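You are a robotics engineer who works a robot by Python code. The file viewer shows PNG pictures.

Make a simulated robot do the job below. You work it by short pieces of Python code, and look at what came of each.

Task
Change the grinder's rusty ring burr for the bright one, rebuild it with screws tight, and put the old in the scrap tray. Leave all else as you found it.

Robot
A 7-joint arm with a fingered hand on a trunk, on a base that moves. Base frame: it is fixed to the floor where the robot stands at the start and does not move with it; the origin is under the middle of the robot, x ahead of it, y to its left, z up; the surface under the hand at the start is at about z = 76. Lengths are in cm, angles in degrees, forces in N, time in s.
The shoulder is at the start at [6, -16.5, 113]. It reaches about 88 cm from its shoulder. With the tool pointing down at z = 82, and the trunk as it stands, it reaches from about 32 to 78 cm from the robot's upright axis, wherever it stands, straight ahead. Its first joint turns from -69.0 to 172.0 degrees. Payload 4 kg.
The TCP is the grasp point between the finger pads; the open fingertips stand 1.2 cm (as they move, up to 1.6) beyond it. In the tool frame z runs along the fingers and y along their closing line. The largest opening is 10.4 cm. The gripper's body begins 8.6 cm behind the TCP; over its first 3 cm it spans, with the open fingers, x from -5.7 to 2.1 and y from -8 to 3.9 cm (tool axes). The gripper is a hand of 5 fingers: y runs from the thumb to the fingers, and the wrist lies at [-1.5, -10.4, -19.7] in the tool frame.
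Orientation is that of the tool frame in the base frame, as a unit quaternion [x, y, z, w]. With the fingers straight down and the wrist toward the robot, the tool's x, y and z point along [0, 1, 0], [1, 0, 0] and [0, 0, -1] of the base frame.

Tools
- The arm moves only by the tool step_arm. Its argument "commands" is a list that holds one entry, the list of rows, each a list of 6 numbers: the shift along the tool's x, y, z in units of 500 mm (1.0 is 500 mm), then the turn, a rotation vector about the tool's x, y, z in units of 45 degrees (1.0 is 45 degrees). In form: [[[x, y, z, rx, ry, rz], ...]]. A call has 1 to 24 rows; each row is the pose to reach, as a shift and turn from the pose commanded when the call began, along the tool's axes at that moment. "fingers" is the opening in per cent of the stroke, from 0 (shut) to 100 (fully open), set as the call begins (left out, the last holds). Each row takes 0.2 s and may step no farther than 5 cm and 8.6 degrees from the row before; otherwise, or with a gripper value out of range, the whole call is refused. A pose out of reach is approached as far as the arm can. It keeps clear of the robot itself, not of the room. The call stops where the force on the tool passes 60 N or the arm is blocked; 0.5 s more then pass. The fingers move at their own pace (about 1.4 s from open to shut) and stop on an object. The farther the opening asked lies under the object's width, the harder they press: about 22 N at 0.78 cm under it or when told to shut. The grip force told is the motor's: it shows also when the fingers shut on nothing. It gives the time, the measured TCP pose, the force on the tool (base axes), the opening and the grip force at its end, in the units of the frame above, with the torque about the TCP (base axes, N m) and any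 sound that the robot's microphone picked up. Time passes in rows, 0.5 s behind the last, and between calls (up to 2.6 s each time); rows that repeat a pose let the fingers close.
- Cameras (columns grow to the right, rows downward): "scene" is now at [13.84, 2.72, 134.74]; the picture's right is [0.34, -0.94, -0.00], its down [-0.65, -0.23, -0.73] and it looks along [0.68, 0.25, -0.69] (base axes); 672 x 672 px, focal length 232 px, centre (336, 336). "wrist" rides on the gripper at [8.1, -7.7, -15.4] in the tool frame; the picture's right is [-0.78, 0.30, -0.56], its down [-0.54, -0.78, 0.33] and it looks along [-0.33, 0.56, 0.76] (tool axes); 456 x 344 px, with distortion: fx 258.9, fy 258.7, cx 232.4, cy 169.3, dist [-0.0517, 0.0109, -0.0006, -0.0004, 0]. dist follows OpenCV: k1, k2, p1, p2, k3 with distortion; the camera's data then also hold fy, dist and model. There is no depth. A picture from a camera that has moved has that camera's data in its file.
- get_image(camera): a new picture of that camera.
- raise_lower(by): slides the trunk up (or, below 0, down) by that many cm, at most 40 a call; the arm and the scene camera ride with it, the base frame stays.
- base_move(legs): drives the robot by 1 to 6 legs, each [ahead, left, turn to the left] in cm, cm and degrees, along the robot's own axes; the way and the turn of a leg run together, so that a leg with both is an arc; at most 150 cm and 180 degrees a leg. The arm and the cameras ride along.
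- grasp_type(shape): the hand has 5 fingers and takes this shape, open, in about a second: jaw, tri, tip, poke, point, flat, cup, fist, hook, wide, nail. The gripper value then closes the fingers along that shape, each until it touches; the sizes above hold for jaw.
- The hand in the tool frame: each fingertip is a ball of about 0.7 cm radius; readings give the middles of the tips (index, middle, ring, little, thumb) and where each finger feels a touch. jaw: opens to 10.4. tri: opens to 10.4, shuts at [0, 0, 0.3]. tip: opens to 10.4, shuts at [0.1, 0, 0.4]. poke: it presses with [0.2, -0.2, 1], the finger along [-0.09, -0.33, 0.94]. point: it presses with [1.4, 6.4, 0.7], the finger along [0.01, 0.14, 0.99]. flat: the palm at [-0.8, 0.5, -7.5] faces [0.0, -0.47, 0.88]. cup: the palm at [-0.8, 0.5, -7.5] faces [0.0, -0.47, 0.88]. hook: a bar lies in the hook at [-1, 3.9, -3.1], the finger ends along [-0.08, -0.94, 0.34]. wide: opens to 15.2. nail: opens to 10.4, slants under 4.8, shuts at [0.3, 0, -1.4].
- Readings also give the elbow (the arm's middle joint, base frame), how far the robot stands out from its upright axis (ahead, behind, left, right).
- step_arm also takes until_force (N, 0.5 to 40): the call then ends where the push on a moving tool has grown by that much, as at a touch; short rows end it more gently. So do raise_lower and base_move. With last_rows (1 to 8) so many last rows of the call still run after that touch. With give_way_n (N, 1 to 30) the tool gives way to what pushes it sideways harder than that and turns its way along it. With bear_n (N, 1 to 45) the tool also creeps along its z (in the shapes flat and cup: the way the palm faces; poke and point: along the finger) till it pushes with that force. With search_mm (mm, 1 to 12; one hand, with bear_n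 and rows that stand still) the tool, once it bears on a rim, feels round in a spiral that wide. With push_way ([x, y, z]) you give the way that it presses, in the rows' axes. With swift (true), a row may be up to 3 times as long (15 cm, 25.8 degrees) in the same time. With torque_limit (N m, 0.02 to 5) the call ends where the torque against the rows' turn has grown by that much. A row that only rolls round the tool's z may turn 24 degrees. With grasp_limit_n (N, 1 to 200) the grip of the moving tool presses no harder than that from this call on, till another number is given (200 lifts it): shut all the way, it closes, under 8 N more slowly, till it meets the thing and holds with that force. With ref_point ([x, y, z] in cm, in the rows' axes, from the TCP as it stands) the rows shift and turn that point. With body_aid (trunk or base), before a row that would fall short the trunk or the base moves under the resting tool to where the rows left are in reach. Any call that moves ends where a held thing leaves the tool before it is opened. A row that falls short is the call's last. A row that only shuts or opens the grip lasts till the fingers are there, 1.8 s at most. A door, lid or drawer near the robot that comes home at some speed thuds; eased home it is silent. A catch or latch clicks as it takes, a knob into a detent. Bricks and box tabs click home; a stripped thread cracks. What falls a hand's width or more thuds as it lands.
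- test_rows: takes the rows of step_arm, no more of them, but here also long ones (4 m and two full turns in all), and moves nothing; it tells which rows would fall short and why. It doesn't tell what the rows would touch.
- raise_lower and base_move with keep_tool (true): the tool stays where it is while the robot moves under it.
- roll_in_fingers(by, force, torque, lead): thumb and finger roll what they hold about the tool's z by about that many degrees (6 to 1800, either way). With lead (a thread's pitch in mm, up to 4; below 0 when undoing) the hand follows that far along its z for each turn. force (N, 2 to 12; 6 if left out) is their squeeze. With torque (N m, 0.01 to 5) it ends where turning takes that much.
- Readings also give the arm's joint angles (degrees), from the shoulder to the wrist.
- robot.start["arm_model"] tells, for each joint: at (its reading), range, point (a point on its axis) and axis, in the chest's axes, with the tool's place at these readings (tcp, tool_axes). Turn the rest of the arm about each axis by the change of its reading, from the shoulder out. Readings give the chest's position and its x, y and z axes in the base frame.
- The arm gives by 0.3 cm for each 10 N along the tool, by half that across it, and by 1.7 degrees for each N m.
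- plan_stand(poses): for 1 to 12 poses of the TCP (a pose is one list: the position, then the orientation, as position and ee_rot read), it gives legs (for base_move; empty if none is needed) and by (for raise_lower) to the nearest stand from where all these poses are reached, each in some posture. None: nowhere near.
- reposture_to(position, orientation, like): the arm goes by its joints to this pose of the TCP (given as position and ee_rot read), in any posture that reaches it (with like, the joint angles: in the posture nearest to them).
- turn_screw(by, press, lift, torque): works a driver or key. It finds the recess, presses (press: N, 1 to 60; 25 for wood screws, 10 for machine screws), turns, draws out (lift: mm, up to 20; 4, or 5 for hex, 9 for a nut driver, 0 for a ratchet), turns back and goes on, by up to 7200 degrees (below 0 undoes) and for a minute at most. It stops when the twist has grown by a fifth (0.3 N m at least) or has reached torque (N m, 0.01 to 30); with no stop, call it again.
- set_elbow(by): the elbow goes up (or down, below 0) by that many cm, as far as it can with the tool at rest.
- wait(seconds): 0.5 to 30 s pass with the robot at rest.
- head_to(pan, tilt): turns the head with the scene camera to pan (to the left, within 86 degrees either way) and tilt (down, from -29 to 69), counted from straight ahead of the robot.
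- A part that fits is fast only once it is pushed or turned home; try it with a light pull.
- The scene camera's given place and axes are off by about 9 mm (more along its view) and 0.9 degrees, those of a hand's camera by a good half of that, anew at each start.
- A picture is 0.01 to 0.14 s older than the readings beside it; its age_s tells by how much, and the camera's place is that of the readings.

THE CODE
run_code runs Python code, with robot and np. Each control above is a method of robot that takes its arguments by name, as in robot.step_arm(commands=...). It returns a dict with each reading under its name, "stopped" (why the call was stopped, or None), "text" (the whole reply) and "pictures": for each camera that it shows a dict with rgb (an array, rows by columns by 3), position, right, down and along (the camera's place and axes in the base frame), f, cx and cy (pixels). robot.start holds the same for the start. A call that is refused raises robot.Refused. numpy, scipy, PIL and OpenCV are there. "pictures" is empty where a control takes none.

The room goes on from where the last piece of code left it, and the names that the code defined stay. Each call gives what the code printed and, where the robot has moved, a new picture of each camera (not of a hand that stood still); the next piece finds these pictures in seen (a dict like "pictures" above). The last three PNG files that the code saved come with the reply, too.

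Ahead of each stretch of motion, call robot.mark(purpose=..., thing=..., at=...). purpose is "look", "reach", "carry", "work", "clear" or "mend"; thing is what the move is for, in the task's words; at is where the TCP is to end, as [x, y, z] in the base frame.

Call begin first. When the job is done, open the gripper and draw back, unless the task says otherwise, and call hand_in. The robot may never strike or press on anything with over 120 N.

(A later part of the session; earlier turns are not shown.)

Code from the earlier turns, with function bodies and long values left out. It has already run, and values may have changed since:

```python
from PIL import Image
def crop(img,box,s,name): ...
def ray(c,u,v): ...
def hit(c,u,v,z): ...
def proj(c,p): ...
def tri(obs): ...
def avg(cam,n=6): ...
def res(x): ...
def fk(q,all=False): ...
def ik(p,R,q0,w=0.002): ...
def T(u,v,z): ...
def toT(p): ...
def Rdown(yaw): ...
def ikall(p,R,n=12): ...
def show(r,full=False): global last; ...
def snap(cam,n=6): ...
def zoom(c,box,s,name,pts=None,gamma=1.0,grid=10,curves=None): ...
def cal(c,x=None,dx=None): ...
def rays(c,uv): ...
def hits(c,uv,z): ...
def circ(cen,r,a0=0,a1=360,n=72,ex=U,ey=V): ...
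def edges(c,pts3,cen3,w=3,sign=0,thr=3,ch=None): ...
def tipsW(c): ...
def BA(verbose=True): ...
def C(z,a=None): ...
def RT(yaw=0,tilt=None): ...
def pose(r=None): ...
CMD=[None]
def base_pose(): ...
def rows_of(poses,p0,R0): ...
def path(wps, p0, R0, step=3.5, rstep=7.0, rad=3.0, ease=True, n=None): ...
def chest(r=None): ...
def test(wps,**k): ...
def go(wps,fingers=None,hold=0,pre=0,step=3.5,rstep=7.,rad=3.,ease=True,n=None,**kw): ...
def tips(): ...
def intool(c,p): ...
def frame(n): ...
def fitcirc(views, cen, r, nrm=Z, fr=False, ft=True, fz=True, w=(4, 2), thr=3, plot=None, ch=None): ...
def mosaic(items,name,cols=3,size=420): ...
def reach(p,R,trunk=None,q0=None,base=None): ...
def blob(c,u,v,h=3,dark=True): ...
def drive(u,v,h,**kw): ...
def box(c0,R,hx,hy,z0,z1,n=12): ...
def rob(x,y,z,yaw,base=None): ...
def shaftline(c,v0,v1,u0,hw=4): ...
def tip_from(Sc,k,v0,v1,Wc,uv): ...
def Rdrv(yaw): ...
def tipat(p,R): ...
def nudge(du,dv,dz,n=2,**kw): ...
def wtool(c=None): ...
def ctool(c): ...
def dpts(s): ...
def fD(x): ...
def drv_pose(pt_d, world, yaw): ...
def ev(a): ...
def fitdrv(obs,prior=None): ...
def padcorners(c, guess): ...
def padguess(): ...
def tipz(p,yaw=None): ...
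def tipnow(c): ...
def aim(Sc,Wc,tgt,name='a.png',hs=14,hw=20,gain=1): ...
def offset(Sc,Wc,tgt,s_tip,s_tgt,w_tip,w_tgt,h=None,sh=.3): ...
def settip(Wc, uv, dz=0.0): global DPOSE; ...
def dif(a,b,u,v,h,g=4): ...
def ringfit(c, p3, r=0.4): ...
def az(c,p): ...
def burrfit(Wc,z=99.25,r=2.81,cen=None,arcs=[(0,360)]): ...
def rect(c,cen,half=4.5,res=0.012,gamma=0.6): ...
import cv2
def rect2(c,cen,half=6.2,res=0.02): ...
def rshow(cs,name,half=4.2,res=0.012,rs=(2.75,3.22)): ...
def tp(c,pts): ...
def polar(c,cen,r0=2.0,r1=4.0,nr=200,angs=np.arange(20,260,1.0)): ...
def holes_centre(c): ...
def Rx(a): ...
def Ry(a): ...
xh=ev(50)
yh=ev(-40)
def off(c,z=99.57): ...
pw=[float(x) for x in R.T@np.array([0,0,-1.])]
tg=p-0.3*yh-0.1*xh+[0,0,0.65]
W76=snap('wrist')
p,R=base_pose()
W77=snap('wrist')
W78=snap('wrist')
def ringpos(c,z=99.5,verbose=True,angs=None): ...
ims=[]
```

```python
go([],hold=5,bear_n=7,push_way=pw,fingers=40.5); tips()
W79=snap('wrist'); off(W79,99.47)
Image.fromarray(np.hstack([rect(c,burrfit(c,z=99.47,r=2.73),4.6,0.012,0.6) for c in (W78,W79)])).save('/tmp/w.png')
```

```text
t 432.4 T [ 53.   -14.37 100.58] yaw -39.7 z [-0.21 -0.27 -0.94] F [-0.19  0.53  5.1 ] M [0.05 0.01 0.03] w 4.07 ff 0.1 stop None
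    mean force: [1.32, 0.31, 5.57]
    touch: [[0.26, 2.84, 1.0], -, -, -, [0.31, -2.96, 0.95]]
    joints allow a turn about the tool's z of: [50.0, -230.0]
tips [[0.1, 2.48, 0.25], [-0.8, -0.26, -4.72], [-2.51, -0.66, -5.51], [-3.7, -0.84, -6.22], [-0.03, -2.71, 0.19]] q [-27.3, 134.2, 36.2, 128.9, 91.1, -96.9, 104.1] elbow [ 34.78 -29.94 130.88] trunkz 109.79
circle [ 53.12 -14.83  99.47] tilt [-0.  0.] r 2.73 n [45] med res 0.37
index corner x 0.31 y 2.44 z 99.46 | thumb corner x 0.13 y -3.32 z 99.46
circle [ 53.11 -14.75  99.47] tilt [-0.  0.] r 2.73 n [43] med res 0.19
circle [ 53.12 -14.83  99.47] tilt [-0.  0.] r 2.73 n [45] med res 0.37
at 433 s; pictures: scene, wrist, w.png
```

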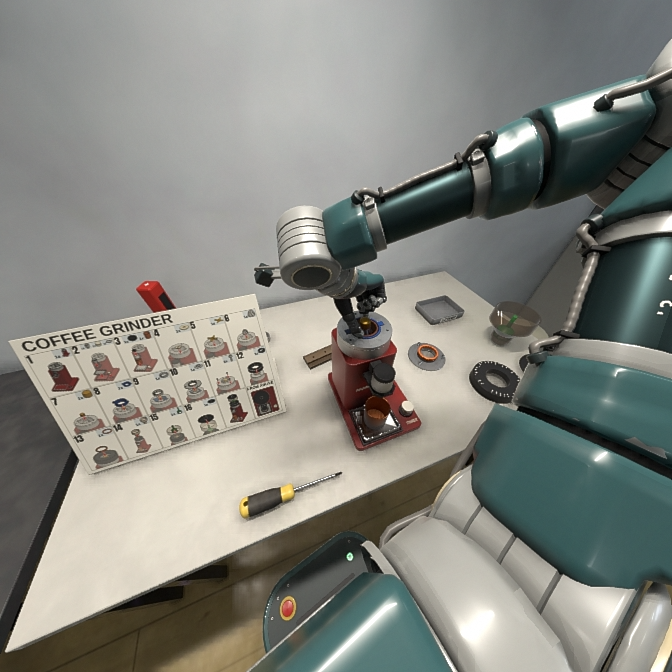

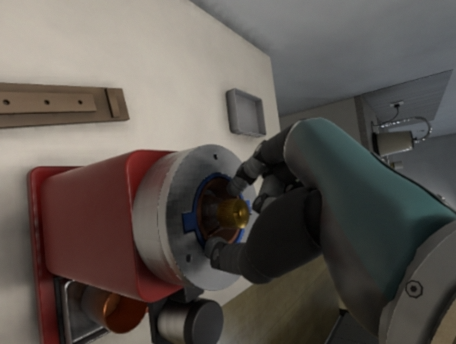

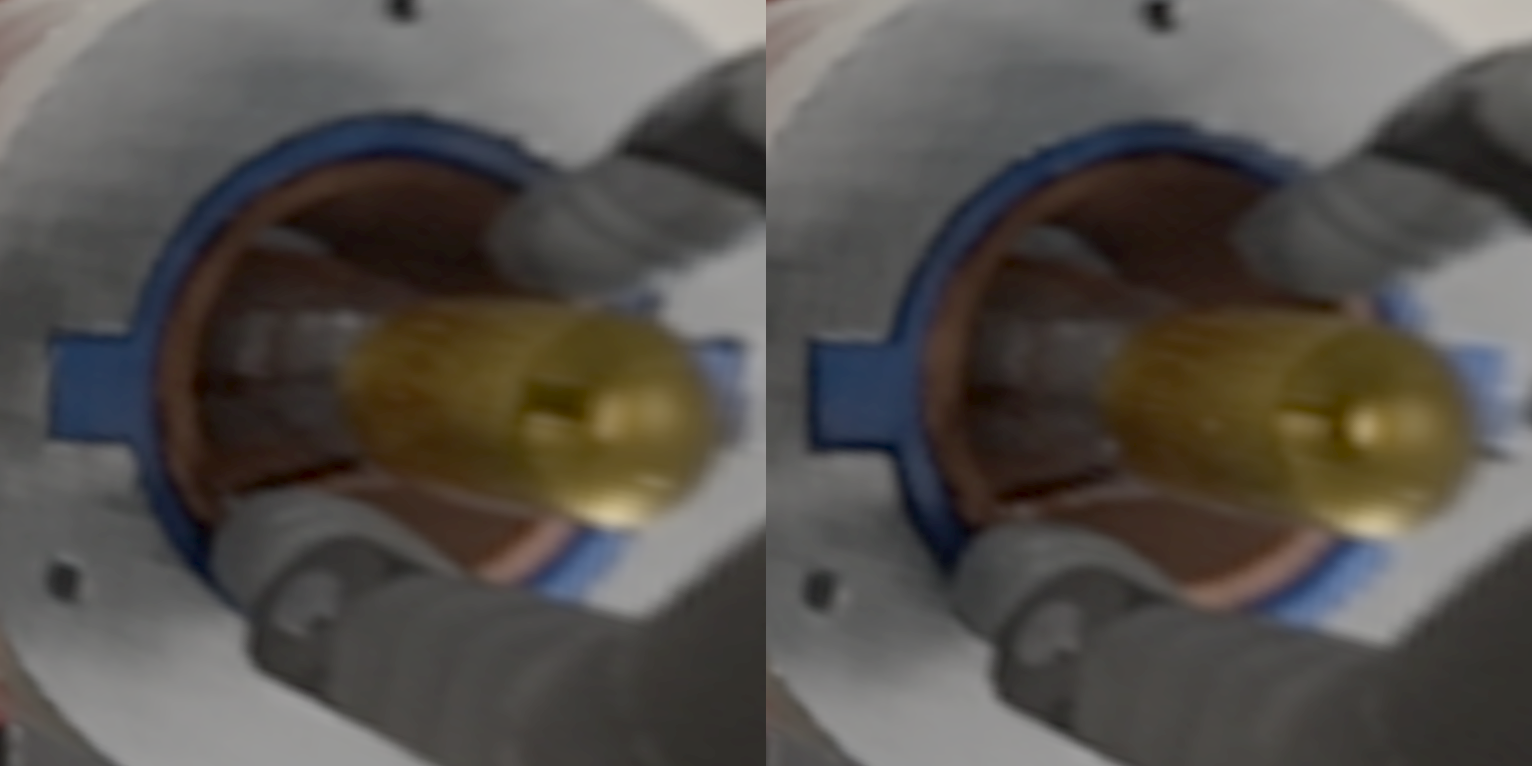

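```python
CMD[0]=None; p,R=pose()
tg=p-2.25*xh+0.3*yh+[0,0,0.55]
robot.mark(purpose='mend',thing='rusty ring burr',at=[float(x) for x in tg-[0,0,0.55]])
go([(p+[0,0,0.7],R)],n=1,ease=False)
go([(tg,R)],n=4,hold=1,fingers=22.5)
W80=snap('wrist'); tips(); d=off(W80,99.47)
```

```text
t 433.3 T [ 53.07 -14.56 100.83] yaw -39.8 z [-0.21 -0.27 -0.94] F [ 1.23 -0.91  0.3 ] M [-0.    0.02 -0.01] w 5.02 ff 18.5 stop None
    touch: [-, -, -, -, [0.46, -3.31, 1.22]]
    joints allow a turn about the tool's z of: [50.0, -220.0]
t 435.0 T [ 51.66 -16.18 100.91] yaw -39.7 z [-0.22 -0.27 -0.94] F [-0.64  0.52  0.2 ] M [-0.01 -0.   -0.01] w 2.14 ff 0.1 stop None
    joints allow a turn about the tool's z of: [70.0, -230.0]
tips [[0.01, 1.8, 0.44], [-0.79, -0.42, -4.72], [-2.51, -0.66, -5.51], [-3.66, -0.81, -6.13], [0.06, -1.93, 0.26]] q [-23.2, 130.2, 33.8, 131.8, 90.0, -98.6, 102.5] elbow [ 32.9  -32.09 129.86] trunkz 109.8
circle [ 53.24 -14.91  99.47] tilt [-0.  0.] r 2.73 n [52] med res 0.22
index corner x -2.11 y 1.75 z 99.64 | thumb corner x -2.07 y -2.55 z 99.70
at 435 s; pictures: scene, wrist
```

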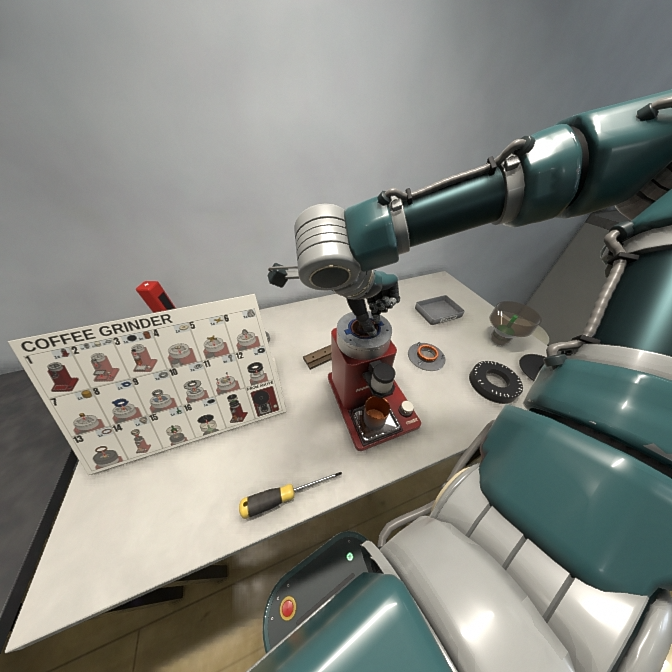

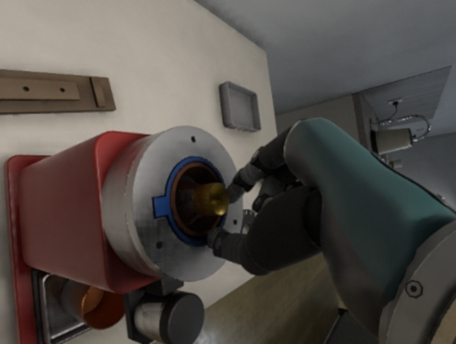

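```python
p,R=base_pose()
tg=p+0.27*yh+0.03*xh-[0,0,0.12]
robot.mark(purpose='reach',thing='rusty ring burr',at=[float(x) for x in tg-[0,0,0.2]])
go([(tg,R)],n=2)
go([],hold=5,bear_n=4,push_way=pw)
W81=snap('wrist'); tips(); d=off(W81,99.47)
Image.fromarray(np.hstack([rect(c,burrfit(c,z=99.47,r=2.73),4.6,0.012,0.6) for c in (W80,W81)])).save('/tmp/w.png')
```

```text
t 435.8 T [ 51.97 -16.36 100.8 ] yaw -39.7 z [-0.22 -0.27 -0.94] F [-0.91  0.65  2.4 ] M [0.03 0.01 0.03] w 2.14 ff 0.0 stop None
    touch: [[0.2, 1.92, 1.17], -, -, -, [0.32, -2.38, 1.23]]
    joints allow a turn about the tool's z of: [70.0, -230.0]
t 437.0 T [ 52.   -16.43 100.67] yaw -39.7 z [-0.22 -0.27 -0.94] F [-0.25  1.34  4.2 ] M [-0.02  0.02  0.03] w 2.36 ff 0.0 stop None
    mean force: [-1.12, 1.17, 3.22]
    touch: [[0.11, 1.89, 1.16], -, -, -, [0.0, -2.12, 1.22]]
    joints allow a turn about the tool's z of: [70.0, -230.0]
tips [[0.03, 1.68, 0.31], [-0.79, -0.42, -4.72], [-2.51, -0.66, -5.51], [-3.66, -0.81, -6.13], [0.05, -1.87, 0.26]] q [-23.6, 130.1, 33.5, 131.3, 89.3, -98.2, 102.2] elbow [ 32.79 -32.   129.95] trunkz 109.9
circle [ 53.17 -14.78  99.47] tilt [-0.  0.] r 2.73 n [54] med res 0.12
index corner x -2.08 y 2.19 z 99.51 | thumb corner x -2.11 y -1.93 z 99.46
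circle [ 53.24 -14.91  99.47] tilt [-0.  0.] r 2.73 n [52] med res 0.22
circle [ 53.17 -14.78  99.47] tilt [-0.  0.] r 2.73 n [54] med res 0.12
at 437 s; pictures: scene, wrist, w.png
```

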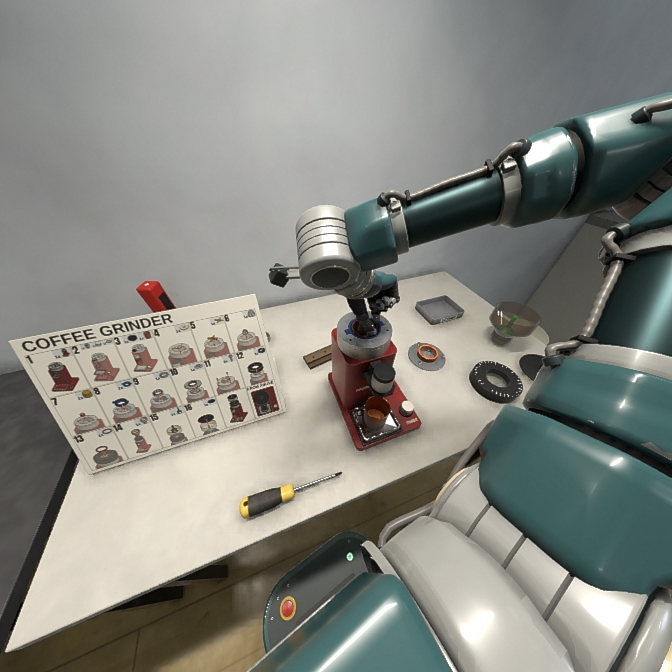

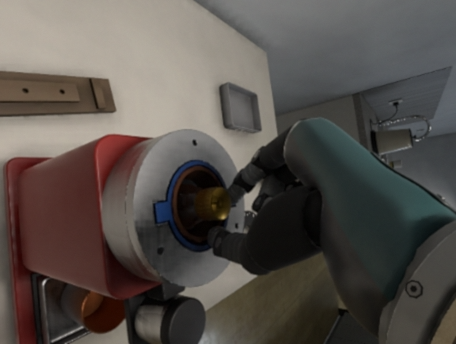

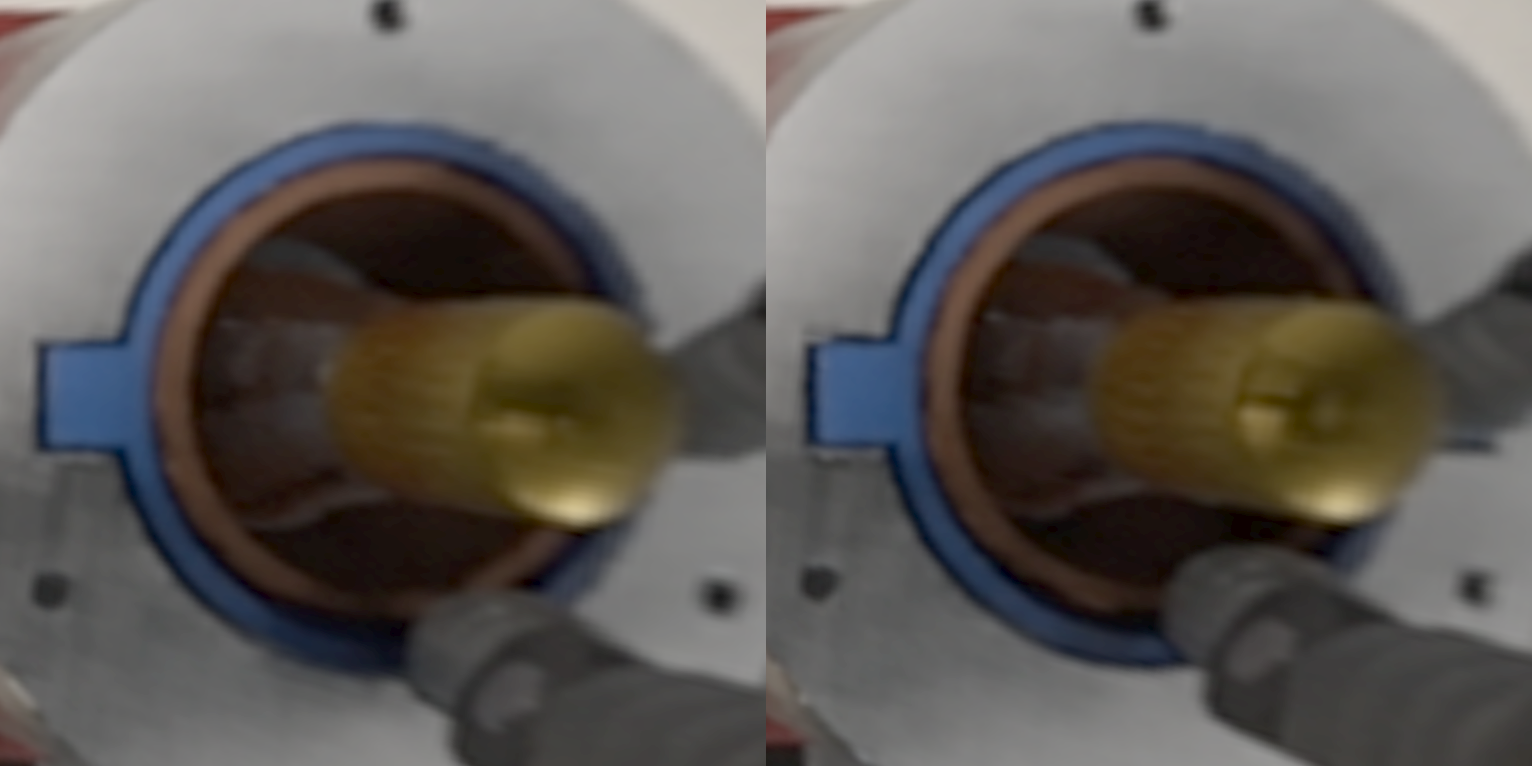

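```python
p,R=pose(); CMD[0]=None
robot.mark(purpose='reach',thing='rusty ring burr',at=[float(x) for x in p+2.0*xh])
go([(p+0.9*xh,R)],n=5,ease=False,hold=2,bear_n=7,push_way=pw)
W82=snap('wrist'); tips(); d=off(W82,99.47)
Image.fromarray(np.hstack([rect(c,burrfit(c,z=99.47,r=2.73),4.6,0.012,0.6) for c in (W81,W82)])).save('/tmp/w.png')
```

```text
t 438.9 T [ 52.43 -15.84 100.5 ] yaw -39.8 z [-0.21 -0.28 -0.94] F [-3.71 -0.35  5.7 ] M [-0.07  0.01 -0.01] w 2.75 ff 4.0 stop None
    mean force: [-3.28, -1.88, 5.83]
    touch: [[-0.1, 2.19, 1.09], -, -, -, [0.26, -2.32, 1.11]]
    joints allow a turn about the tool's z of: [60.0, -230.0]
tips [[-0.02, 2.1, 0.37], [-0.76, -0.34, -4.68], [-2.51, -0.66, -5.51], [-3.66, -0.81, -6.13], [-0.11, -2.14, 0.33]] q [-25.2, 131.9, 34.2, 130.3, 89.8, -97.5, 103.0] elbow [ 33.59 -31.51 130.5 ] trunkz 109.84
circle [ 53.3  -14.89  99.47] tilt [-0.  0.] r 2.73 n [46] med res 0.19
index corner x -1.42 y 2.40 z 99.32 | thumb corner x -1.55 y -2.41 z 99.27
circle [ 53.17 -14.78  99.47] tilt [-0.  0.] r 2.73 n [54] med res 0.12
circle [ 53.3  -14.89  99.47] tilt [-0.  0.] r 2.73 n [46] med res 0.19
at 439 s; pictures: scene, wrist, w.png
```

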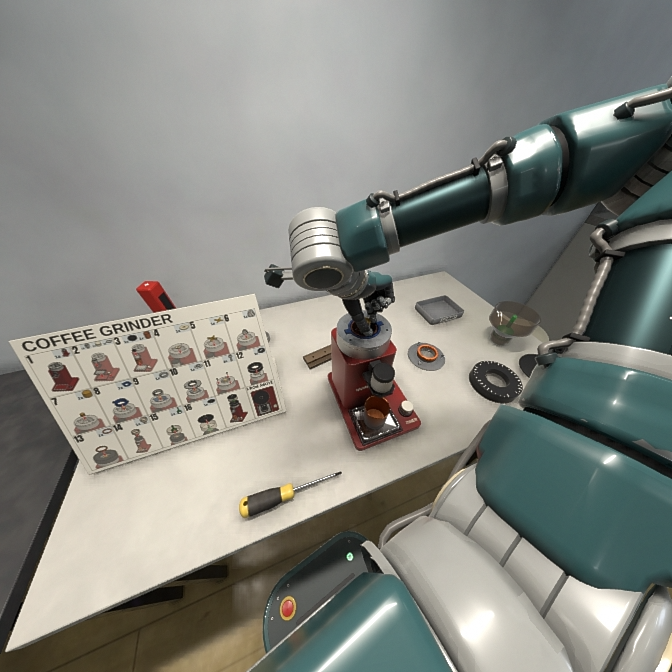

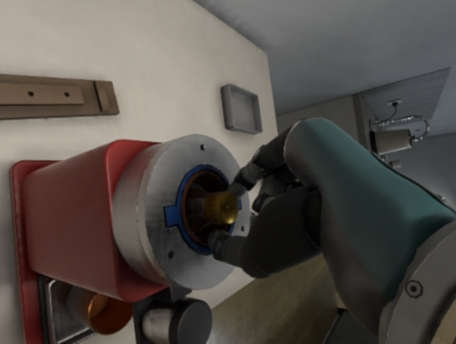

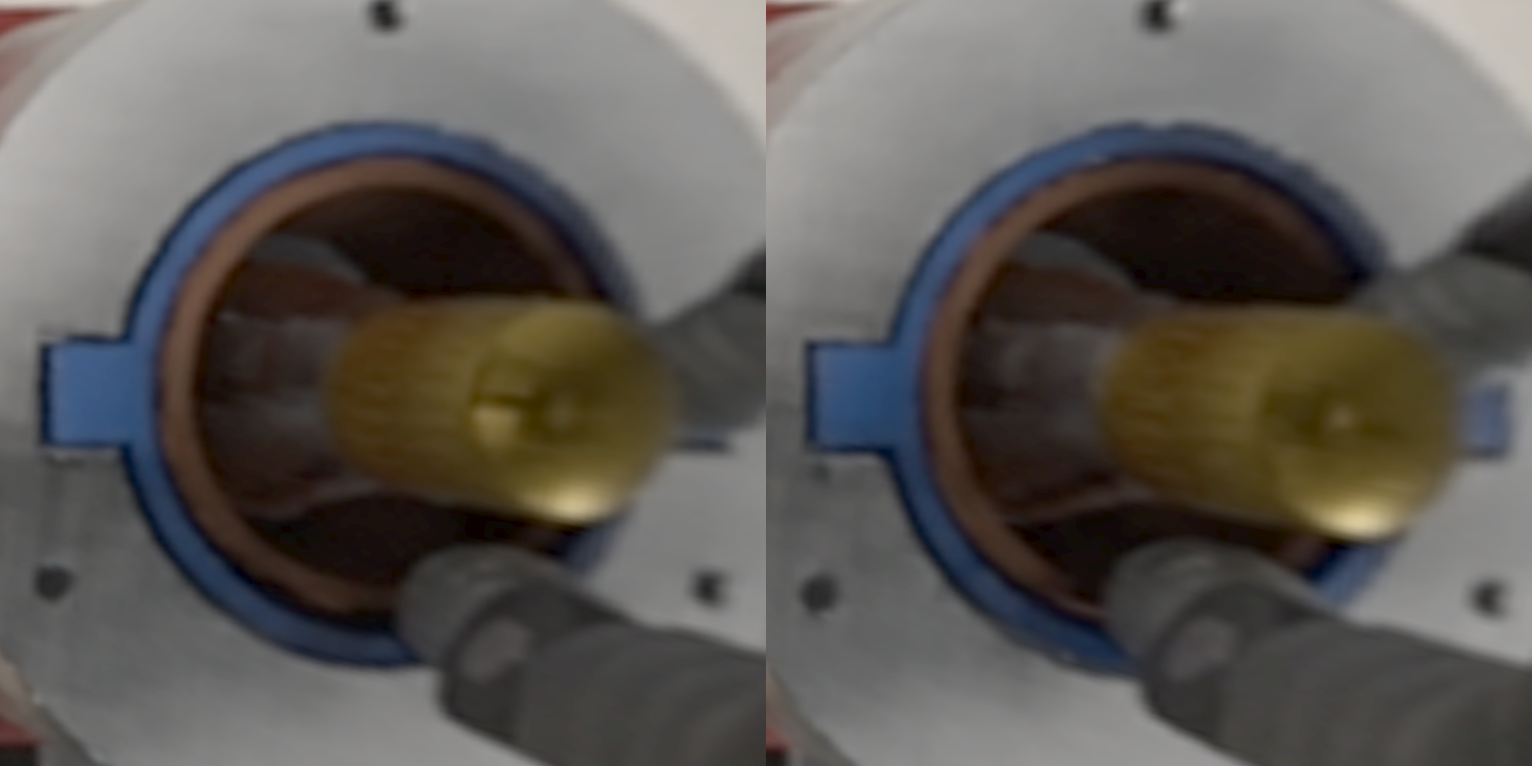

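```python
p,R=pose(); CMD[0]=None
go([(p+1.35*xh,R)],n=7,ease=False,hold=2,bear_n=7,push_way=pw)
W83=snap('wrist'); tips(); d=off(W83,99.47)
Image.fromarray(np.hstack([rect(c,burrfit(c,z=99.47,r=2.73),4.6,0.012,0.6) for c in (W82,W83)])).save('/tmp/w.png')
```

```text
t 441.2 T [ 53.   -15.17 100.4 ] yaw -39.9 z [-0.22 -0.28 -0.93] F [-7.67 -8.98  8.2 ] M [-0.18  0.03 -0.12] w 2.44 ff 3.6 stop None
    mean force: [-4.05, -11.4, 7.28]
    touch: [[0.13, 2.46, 1.06], -, -, -, [-0.31, -2.58, 1.21]]
    joints allow a turn about the tool's z of: [60.0, -220.0]
tips [[-0.05, 2.27, 0.42], [-0.76, -0.28, -5.78], [-2.5, -0.5, -6.34], [-3.72, -0.6, -6.91], [-0.63, -2.2, 0.39]] q [-27.2, 134.3, 35.1, 128.6, 90.6, -96.9, 103.7] elbow [ 34.62 -29.94 131.04] trunkz 109.73
circle [ 53.2  -14.66  99.47] tilt [-0. -0.] r 2.73 n [45] med res 0.19
index corner x -0.71 y 2.80 z 99.19 | thumb corner x -1.29 y -2.24 z 99.29
circle [ 53.3  -14.89  99.47] tilt [-0.  0.] r 2.73 n [46] med res 0.19
circle [ 53.2  -14.66  99.47] tilt [-0. -0.] r 2.73 n [45] med res 0.19
at 441 s; pictures: scene, wrist, w.png
```

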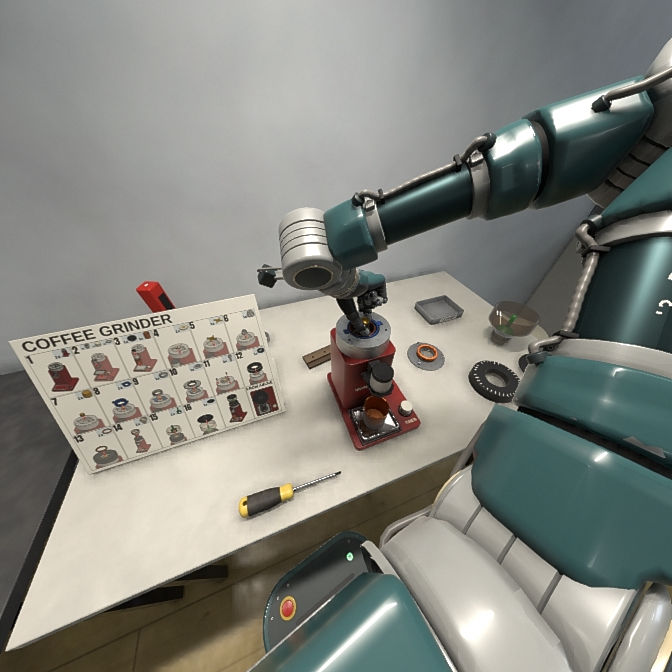

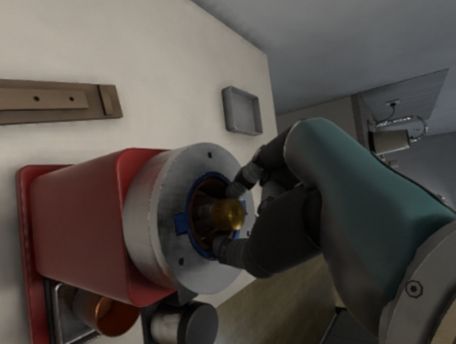

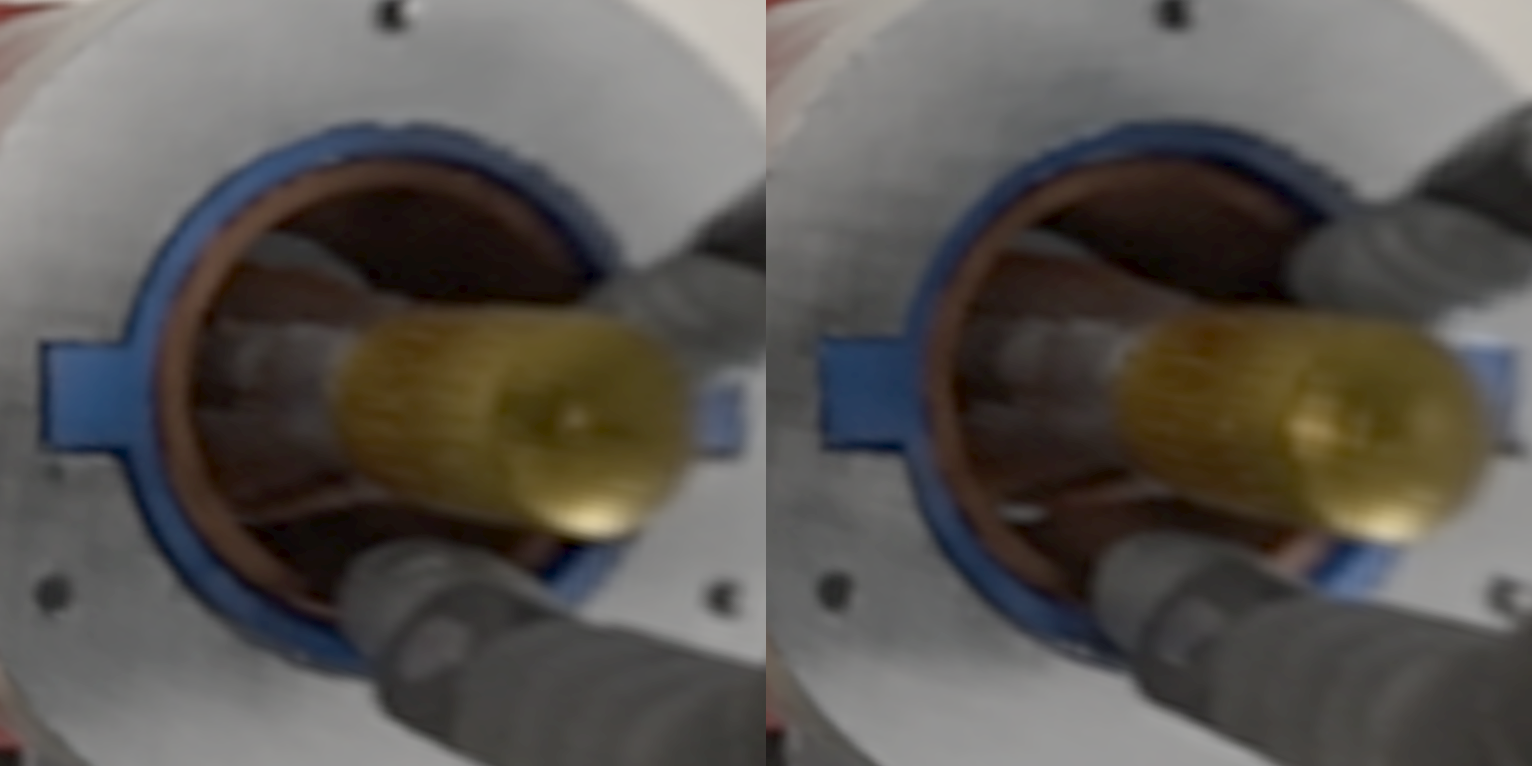

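```python
CMD[0]=None
go([],hold=5,bear_n=2.5,push_way=pw)
W84=snap('wrist'); tips(); d=off(W84,99.47)
Image.fromarray(np.hstack([rect(c,burrfit(c,z=99.47,r=2.73),4.6,0.012,0.6) for c in (W83,W84)])).save('/tmp/w.png')
```

```text
t 442.7 T [ 53.27 -14.95 100.42] yaw -39.7 z [-0.22 -0.28 -0.94] F [-3.95 -3.44  3.4 ] M [-0.09  0.03  0.08] w 2.66 ff 8.0 stop None
    mean force: [-2.36, -6.56, 3.95]
    touch: [[-0.06, 2.33, 1.14], -, -, -, [-0.31, -2.92, 1.21]]
    joints allow a turn about the tool's z of: [60.0, -220.0]
tips [[-0.04, 2.15, 0.33], [-0.76, -0.28, -5.78], [-2.48, -0.45, -6.54], [-3.7, -0.59, -7.02], [-0.61, -2.58, 0.27]] q [-27.0, 134.3, 35.3, 128.4, 90.7, -96.6, 103.3] elbow [ 34.62 -29.94 131.04] trunkz 109.71
circle [ 53.17 -14.77  99.47] tilt [ 0. -0.] r 2.73 n [45] med res 0.20
index corner x -0.21 y 2.70 z 99.28 | thumb corner x -0.79 y -2.60 z 99.42
circle [ 53.2  -14.66  99.47] tilt [-0. -0.] r 2.73 n [45] med res 0.19
circle [ 53.17 -14.77  99.47] tilt [ 0. -0.] r 2.73 n [45] med res 0.20
at 443 s; pictures: scene, wrist, w.png
```

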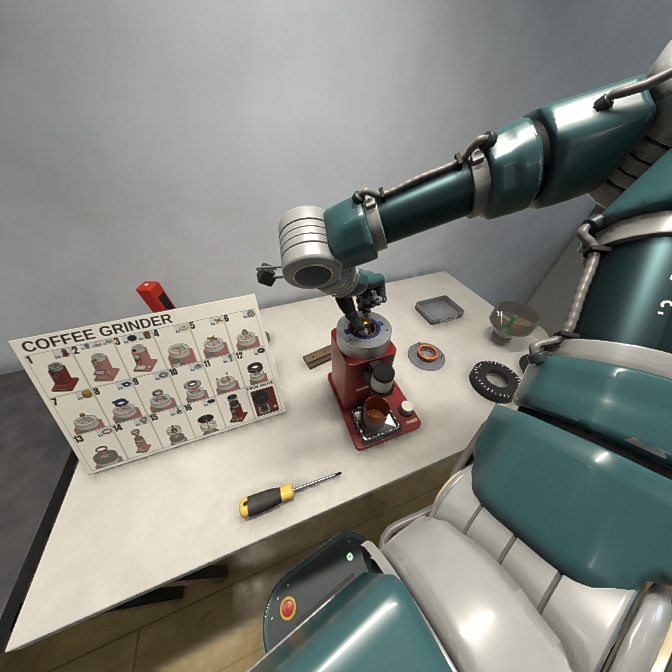

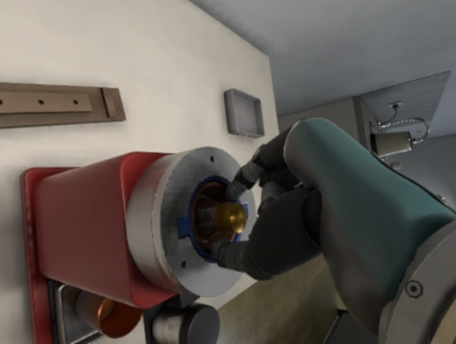

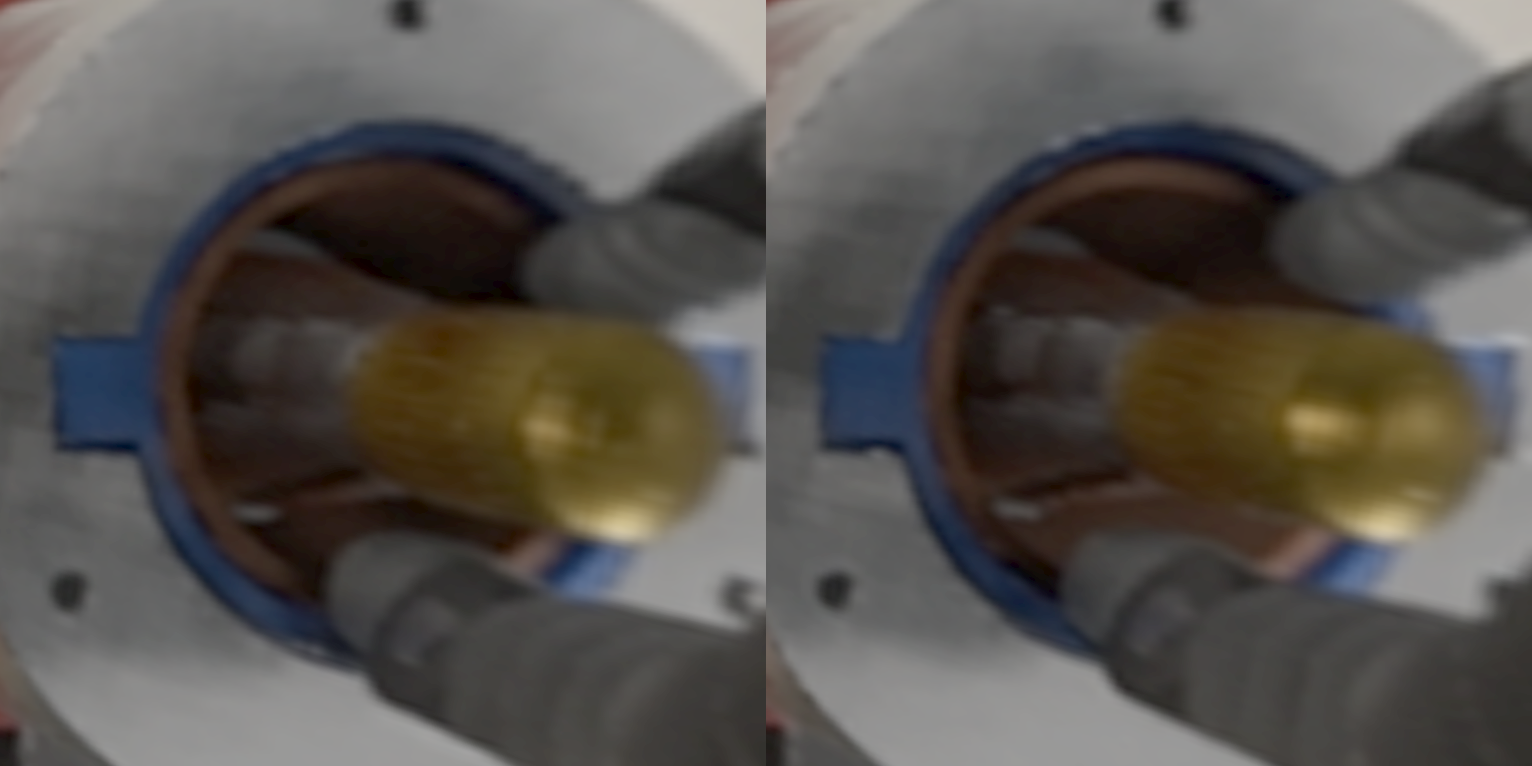

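```python
p,R=pose(); CMD[0]=None
go([(p+0.5*xh,R)],n=3,ease=False,hold=3,bear_n=3,push_way=pw)
W85=snap('wrist'); tips(); d=off(W85,99.47)
Image.fromarray(np.hstack([rect(c,burrfit(c,z=99.47,r=2.73),4.6,0.012,0.6) for c in (W84,W85)])).save('/tmp/w.png')
```

```text
t 444.4 T [ 53.7  -14.35 100.67] yaw -39.6 z [-0.22 -0.28 -0.94] F [-2.47 -1.71  5.9 ] M [ 0.01  0.05 -0.03] w 2.7 ff 9.8 stop None
    mean force: [-2.95, -7.57, 2.81]
    touch: [[0.16, 2.43, 1.18], -, -, -, [-0.14, -2.83, 1.15]]
    joints allow a turn about the tool's z of: [50.0, -220.0]
tips [[-0.14, 2.2, 0.4], [-0.81, -0.18, -5.79], [-2.51, -0.4, -6.5], [-3.7, -0.59, -7.02], [-0.44, -2.52, 0.38]] q [-27.6, 135.2, 35.8, 127.6, 91.2, -96.3, 103.4] elbow [ 35.16 -29.32 131.03] trunkz 109.74
circle [ 53.1  -14.6   99.47] tilt [-0. -0.] r 2.73 n [40] med res 0.14
index corner x 0.32 y 2.85 z 99.50 | thumb corner x -0.03 y -2.43 z 99.51
circle [ 53.17 -14.77  99.47] tilt [ 0. -0.] r 2.73 n [45] med res 0.20
circle [ 53.1  -14.6   99.47] tilt [-0. -0.] r 2.73 n [40] med res 0.14
at 445 s; pictures: scene, wrist, w.png
```

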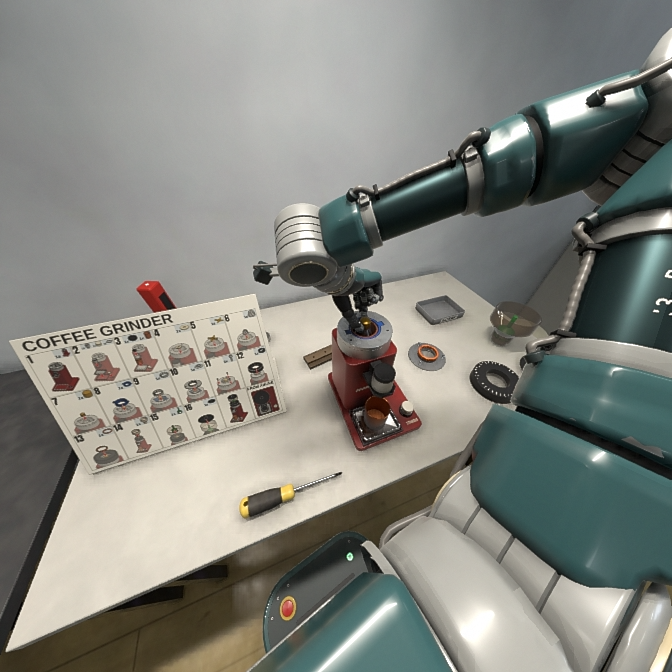

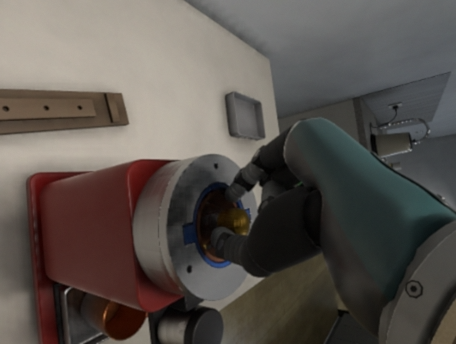

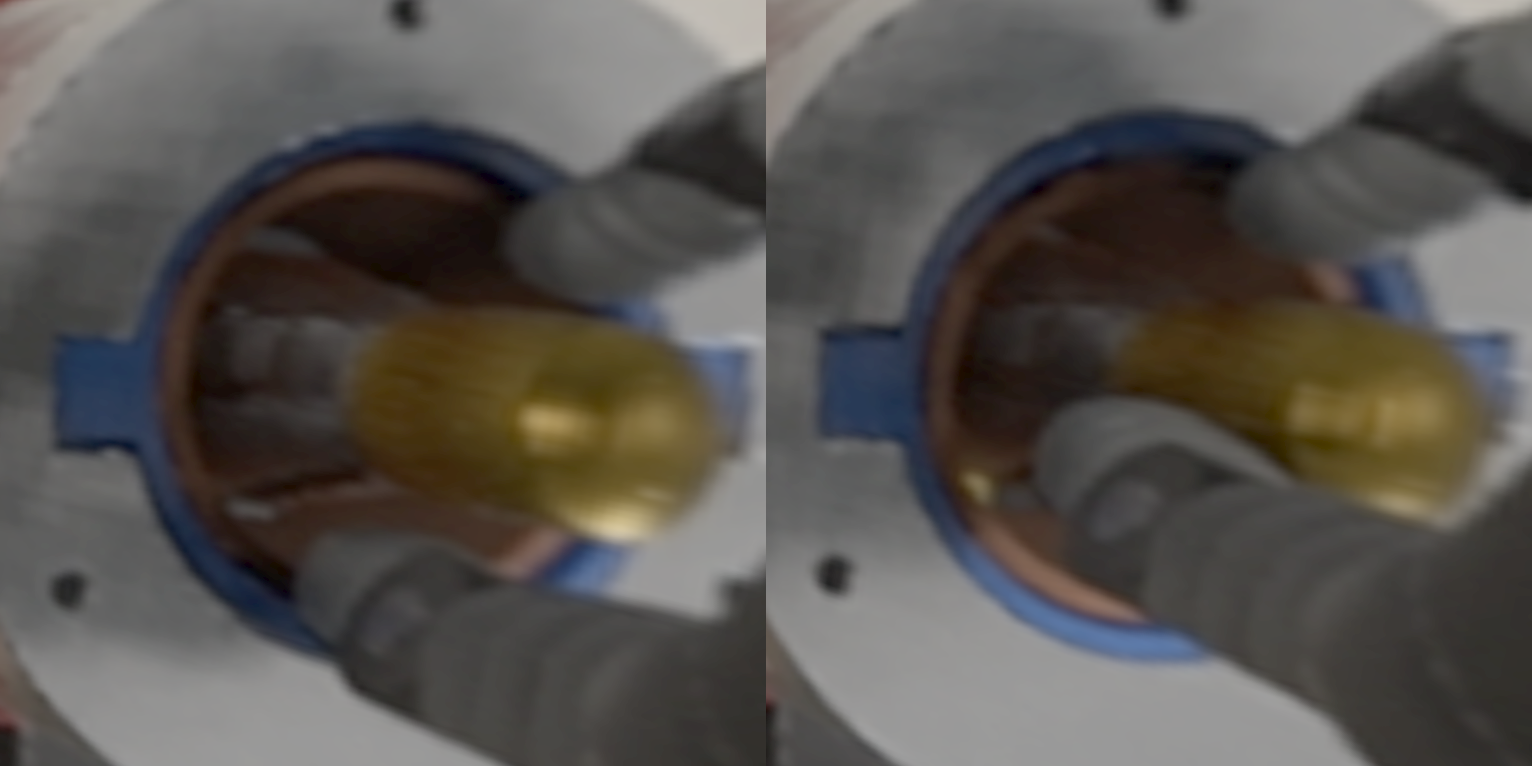

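```python
CMD[0]=None; p,R=pose()
tg=T(51.85,-16.25,100.98)
robot.mark(purpose='mend',thing='rusty ring burr',at=[float(x) for x in tg-[0,0,0.3]])
go([(p+0.45*yh+[0,0,0.25],R),(p+0.3*yh+[0,0,0.8],R)],n=3,ease=False,rad=0.05,fingers=32)
p,R=pose(); CMD[0]=None
go([(tg,R)],n=4,hold=1,fingers=23)
W86=snap('wrist'); tips(); d=off(W86,99.47)
Image.fromarray(np.hstack([rect(c,burrfit(c,z=99.47,r=2.73),4.6,0.012,0.6) for c in (W80,W86)])).save('/tmp/w.png')
```

```text
t 445.6 T [ 53.94 -14.66 101.1 ] yaw -39.7 z [-0.21 -0.27 -0.94] F [ 0.39  0.59 -0.7 ] M [0.06 0.01 0.03] w 3.61 ff 0.1 stop None
    joints allow a turn about the tool's z of: [50.0, -220.0]
t 447.5 T [ 51.97 -16.01 101.12] yaw -39.7 z [-0.21 -0.27 -0.94] F [-0.19  0.31  0.1 ] M [0.01 0.03 0.02] w 2.28 ff 0.1 stop stopped in row 5: the held thing left the tool; the commanded pose is now the measured one
    joints allow a turn about the tool's z of: [60.0, -230.0]
    stopped in row 5: the held thing left the tool; the commanded pose is now the measured one
tips [[-0.01, 1.91, 0.38], [-0.87, -0.29, -4.93], [-2.45, -0.68, -5.58], [-3.74, -0.73, -6.15], [-0.03, -1.99, 0.21]] q [-22.9, 131.2, 33.6, 131.1, 90.6, -98.0, 102.2] elbow [ 32.9  -31.74 130.43] trunkz 109.86
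circle [ 53.06 -14.76  99.47] tilt [-0.  0.] r 2.73 n [50] med res 0.32
index corner x -1.77 y 2.23 z 99.92 | thumb corner x -1.80 y -2.24 z 99.98
circle [ 53.24 -14.91  99.47] tilt [-0.  0.] r 2.73 n [52] med res 0.22
circle [ 53.06 -14.76  99.47] tilt [-0.  0.] r 2.73 n [50] med res 0.32
at 448 s; pictures: scene, wrist, w.png
```

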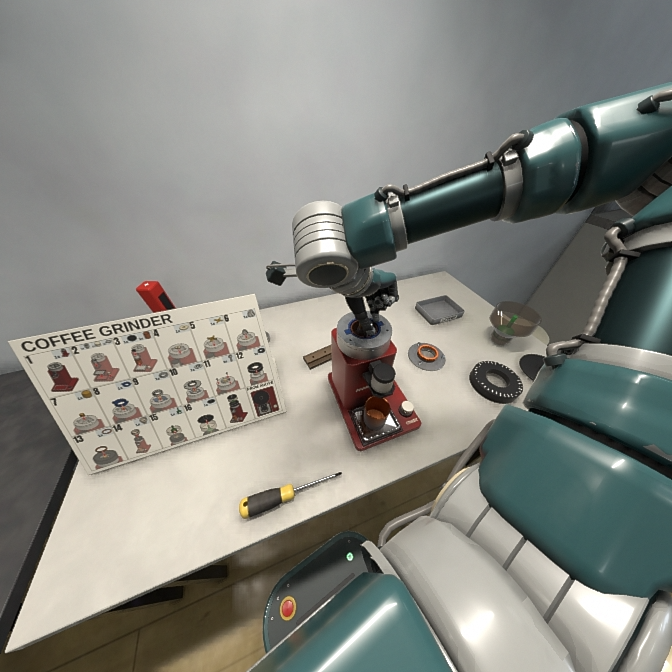

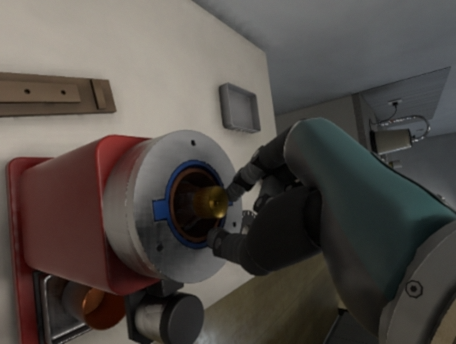

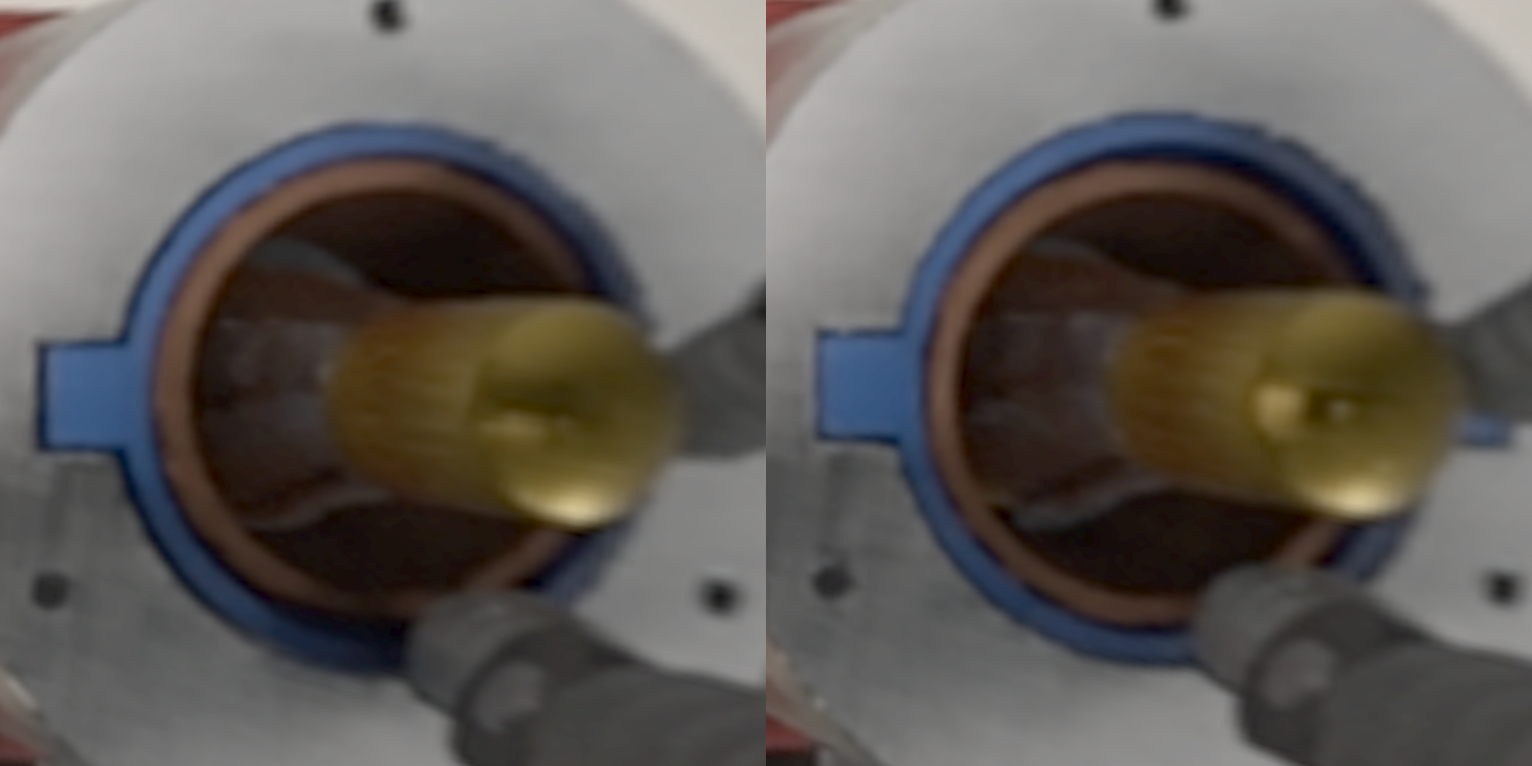

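```python
CMD[0]=None; p,R=pose()
tg=p-0.15*xh-[0,0,0.3]
robot.mark(purpose='reach',thing='rusty ring burr',at=[float(x) for x in tg+1.5*xh-[0,0,0.3]])
go([(tg,R)],n=2)
go([],hold=4,bear_n=5,push_way=pw)
W87=snap('wrist'); tips(); d=off(W87,99.47)
p,R=pose()
go([(p+0.75*xh,R)],n=5,ease=False,hold=1,bear_n=6,push_way=pw)
W88=snap('wrist'); tips(); d=off(W88,99.47)
Image.fromarray(np.hstack([rect(c,burrfit(c,z=99.47,r=2.73),4.6,0.012,0.6) for c in (W87,W88)])).save('/tmp/w.png')
```

```text
t 448.2 T [ 51.89 -16.25 100.8 ] yaw -39.8 z [-0.21 -0.27 -0.94] F [ 0.37 -0.62  0.1 ] M [ 0.03  0.01 -0.03] w 2.33 ff 0.0 stop None
    touch: [[0.28, 2.09, 1.3], -, -, -, [0.45, -2.32, 1.19]]
    joints allow a turn about the tool's z of: [70.0, -230.0]
t 449.5 T [ 51.76 -16.29 100.73] yaw -39.9 z [-0.21 -0.28 -0.94] F [0.07 1.08 0.7 ] M [0. 0. 0.] w 2.37 ff 0.1 stop None
    mean force: [0.71, 0.37, 3.28]
    touch: [-, -, -, -, [0.4, -1.75, 1.19]]
    joints allow a turn about the tool's z of: [70.0, -230.0]
tips [[-0.04, 1.74, 0.3], [-0.99, -0.37, -4.89], [-2.44, -0.58, -5.65], [-3.6, -0.81, -6.28], [-0.01, -1.61, 0.21]] q [-23.1, 130.9, 33.1, 131.6, 89.9, -97.8, 102.7] elbow [ 33.   -31.96 130.47] trunkz 109.87
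circle [ 53.15 -15.08  99.47] tilt [-0.  0.] r 2.73 n [42] med res 0.23
index corner x -1.95 y 1.81 z 99.62 | thumb corner x -1.94 y -2.11 z 99.58
t 451.7 T [ 52.09 -15.63 100.6 ] yaw -39.9 z [-0.22 -0.28 -0.94] F [-1.48 -1.73  8.6 ] M [-0.1   0.02 -0.05] w 2.1 ff 0.1 stop None
    touch: [[-0.14, 2.2, 1.21], -, -, -, [-0.29, -2.3, 1.11]]
    joints allow a turn about the tool's z of: [60.0, -230.0]
tips [[-0.1, 2.13, 0.5], [-0.92, -0.34, -4.7], [-2.57, -0.66, -5.6], [-3.68, -0.83, -6.21], [-0.1, -2.01, 0.36]] q [-24.6, 132.5, 33.8, 130.6, 90.5, -97.2, 103.4] elbow [ 33.6  -30.84 130.59] trunkz 109.79
circle [ 53.2  -14.89  99.47] tilt [-0.  0.] r 2.73 n [41] med res 0.21
index corner x -1.54 y 2.11 z 99.32 | thumb corner x -1.54 y -2.60 z 99.34
circle [ 53.15 -15.08  99.47] tilt [-0.  0.] r 2.73 n [42] med res 0.23
circle [ 53.2  -14.89  99.47] tilt [-0.  0.] r 2.73 n [41] med res 0.21
at 452 s; pictures: scene, wrist, w.png
```

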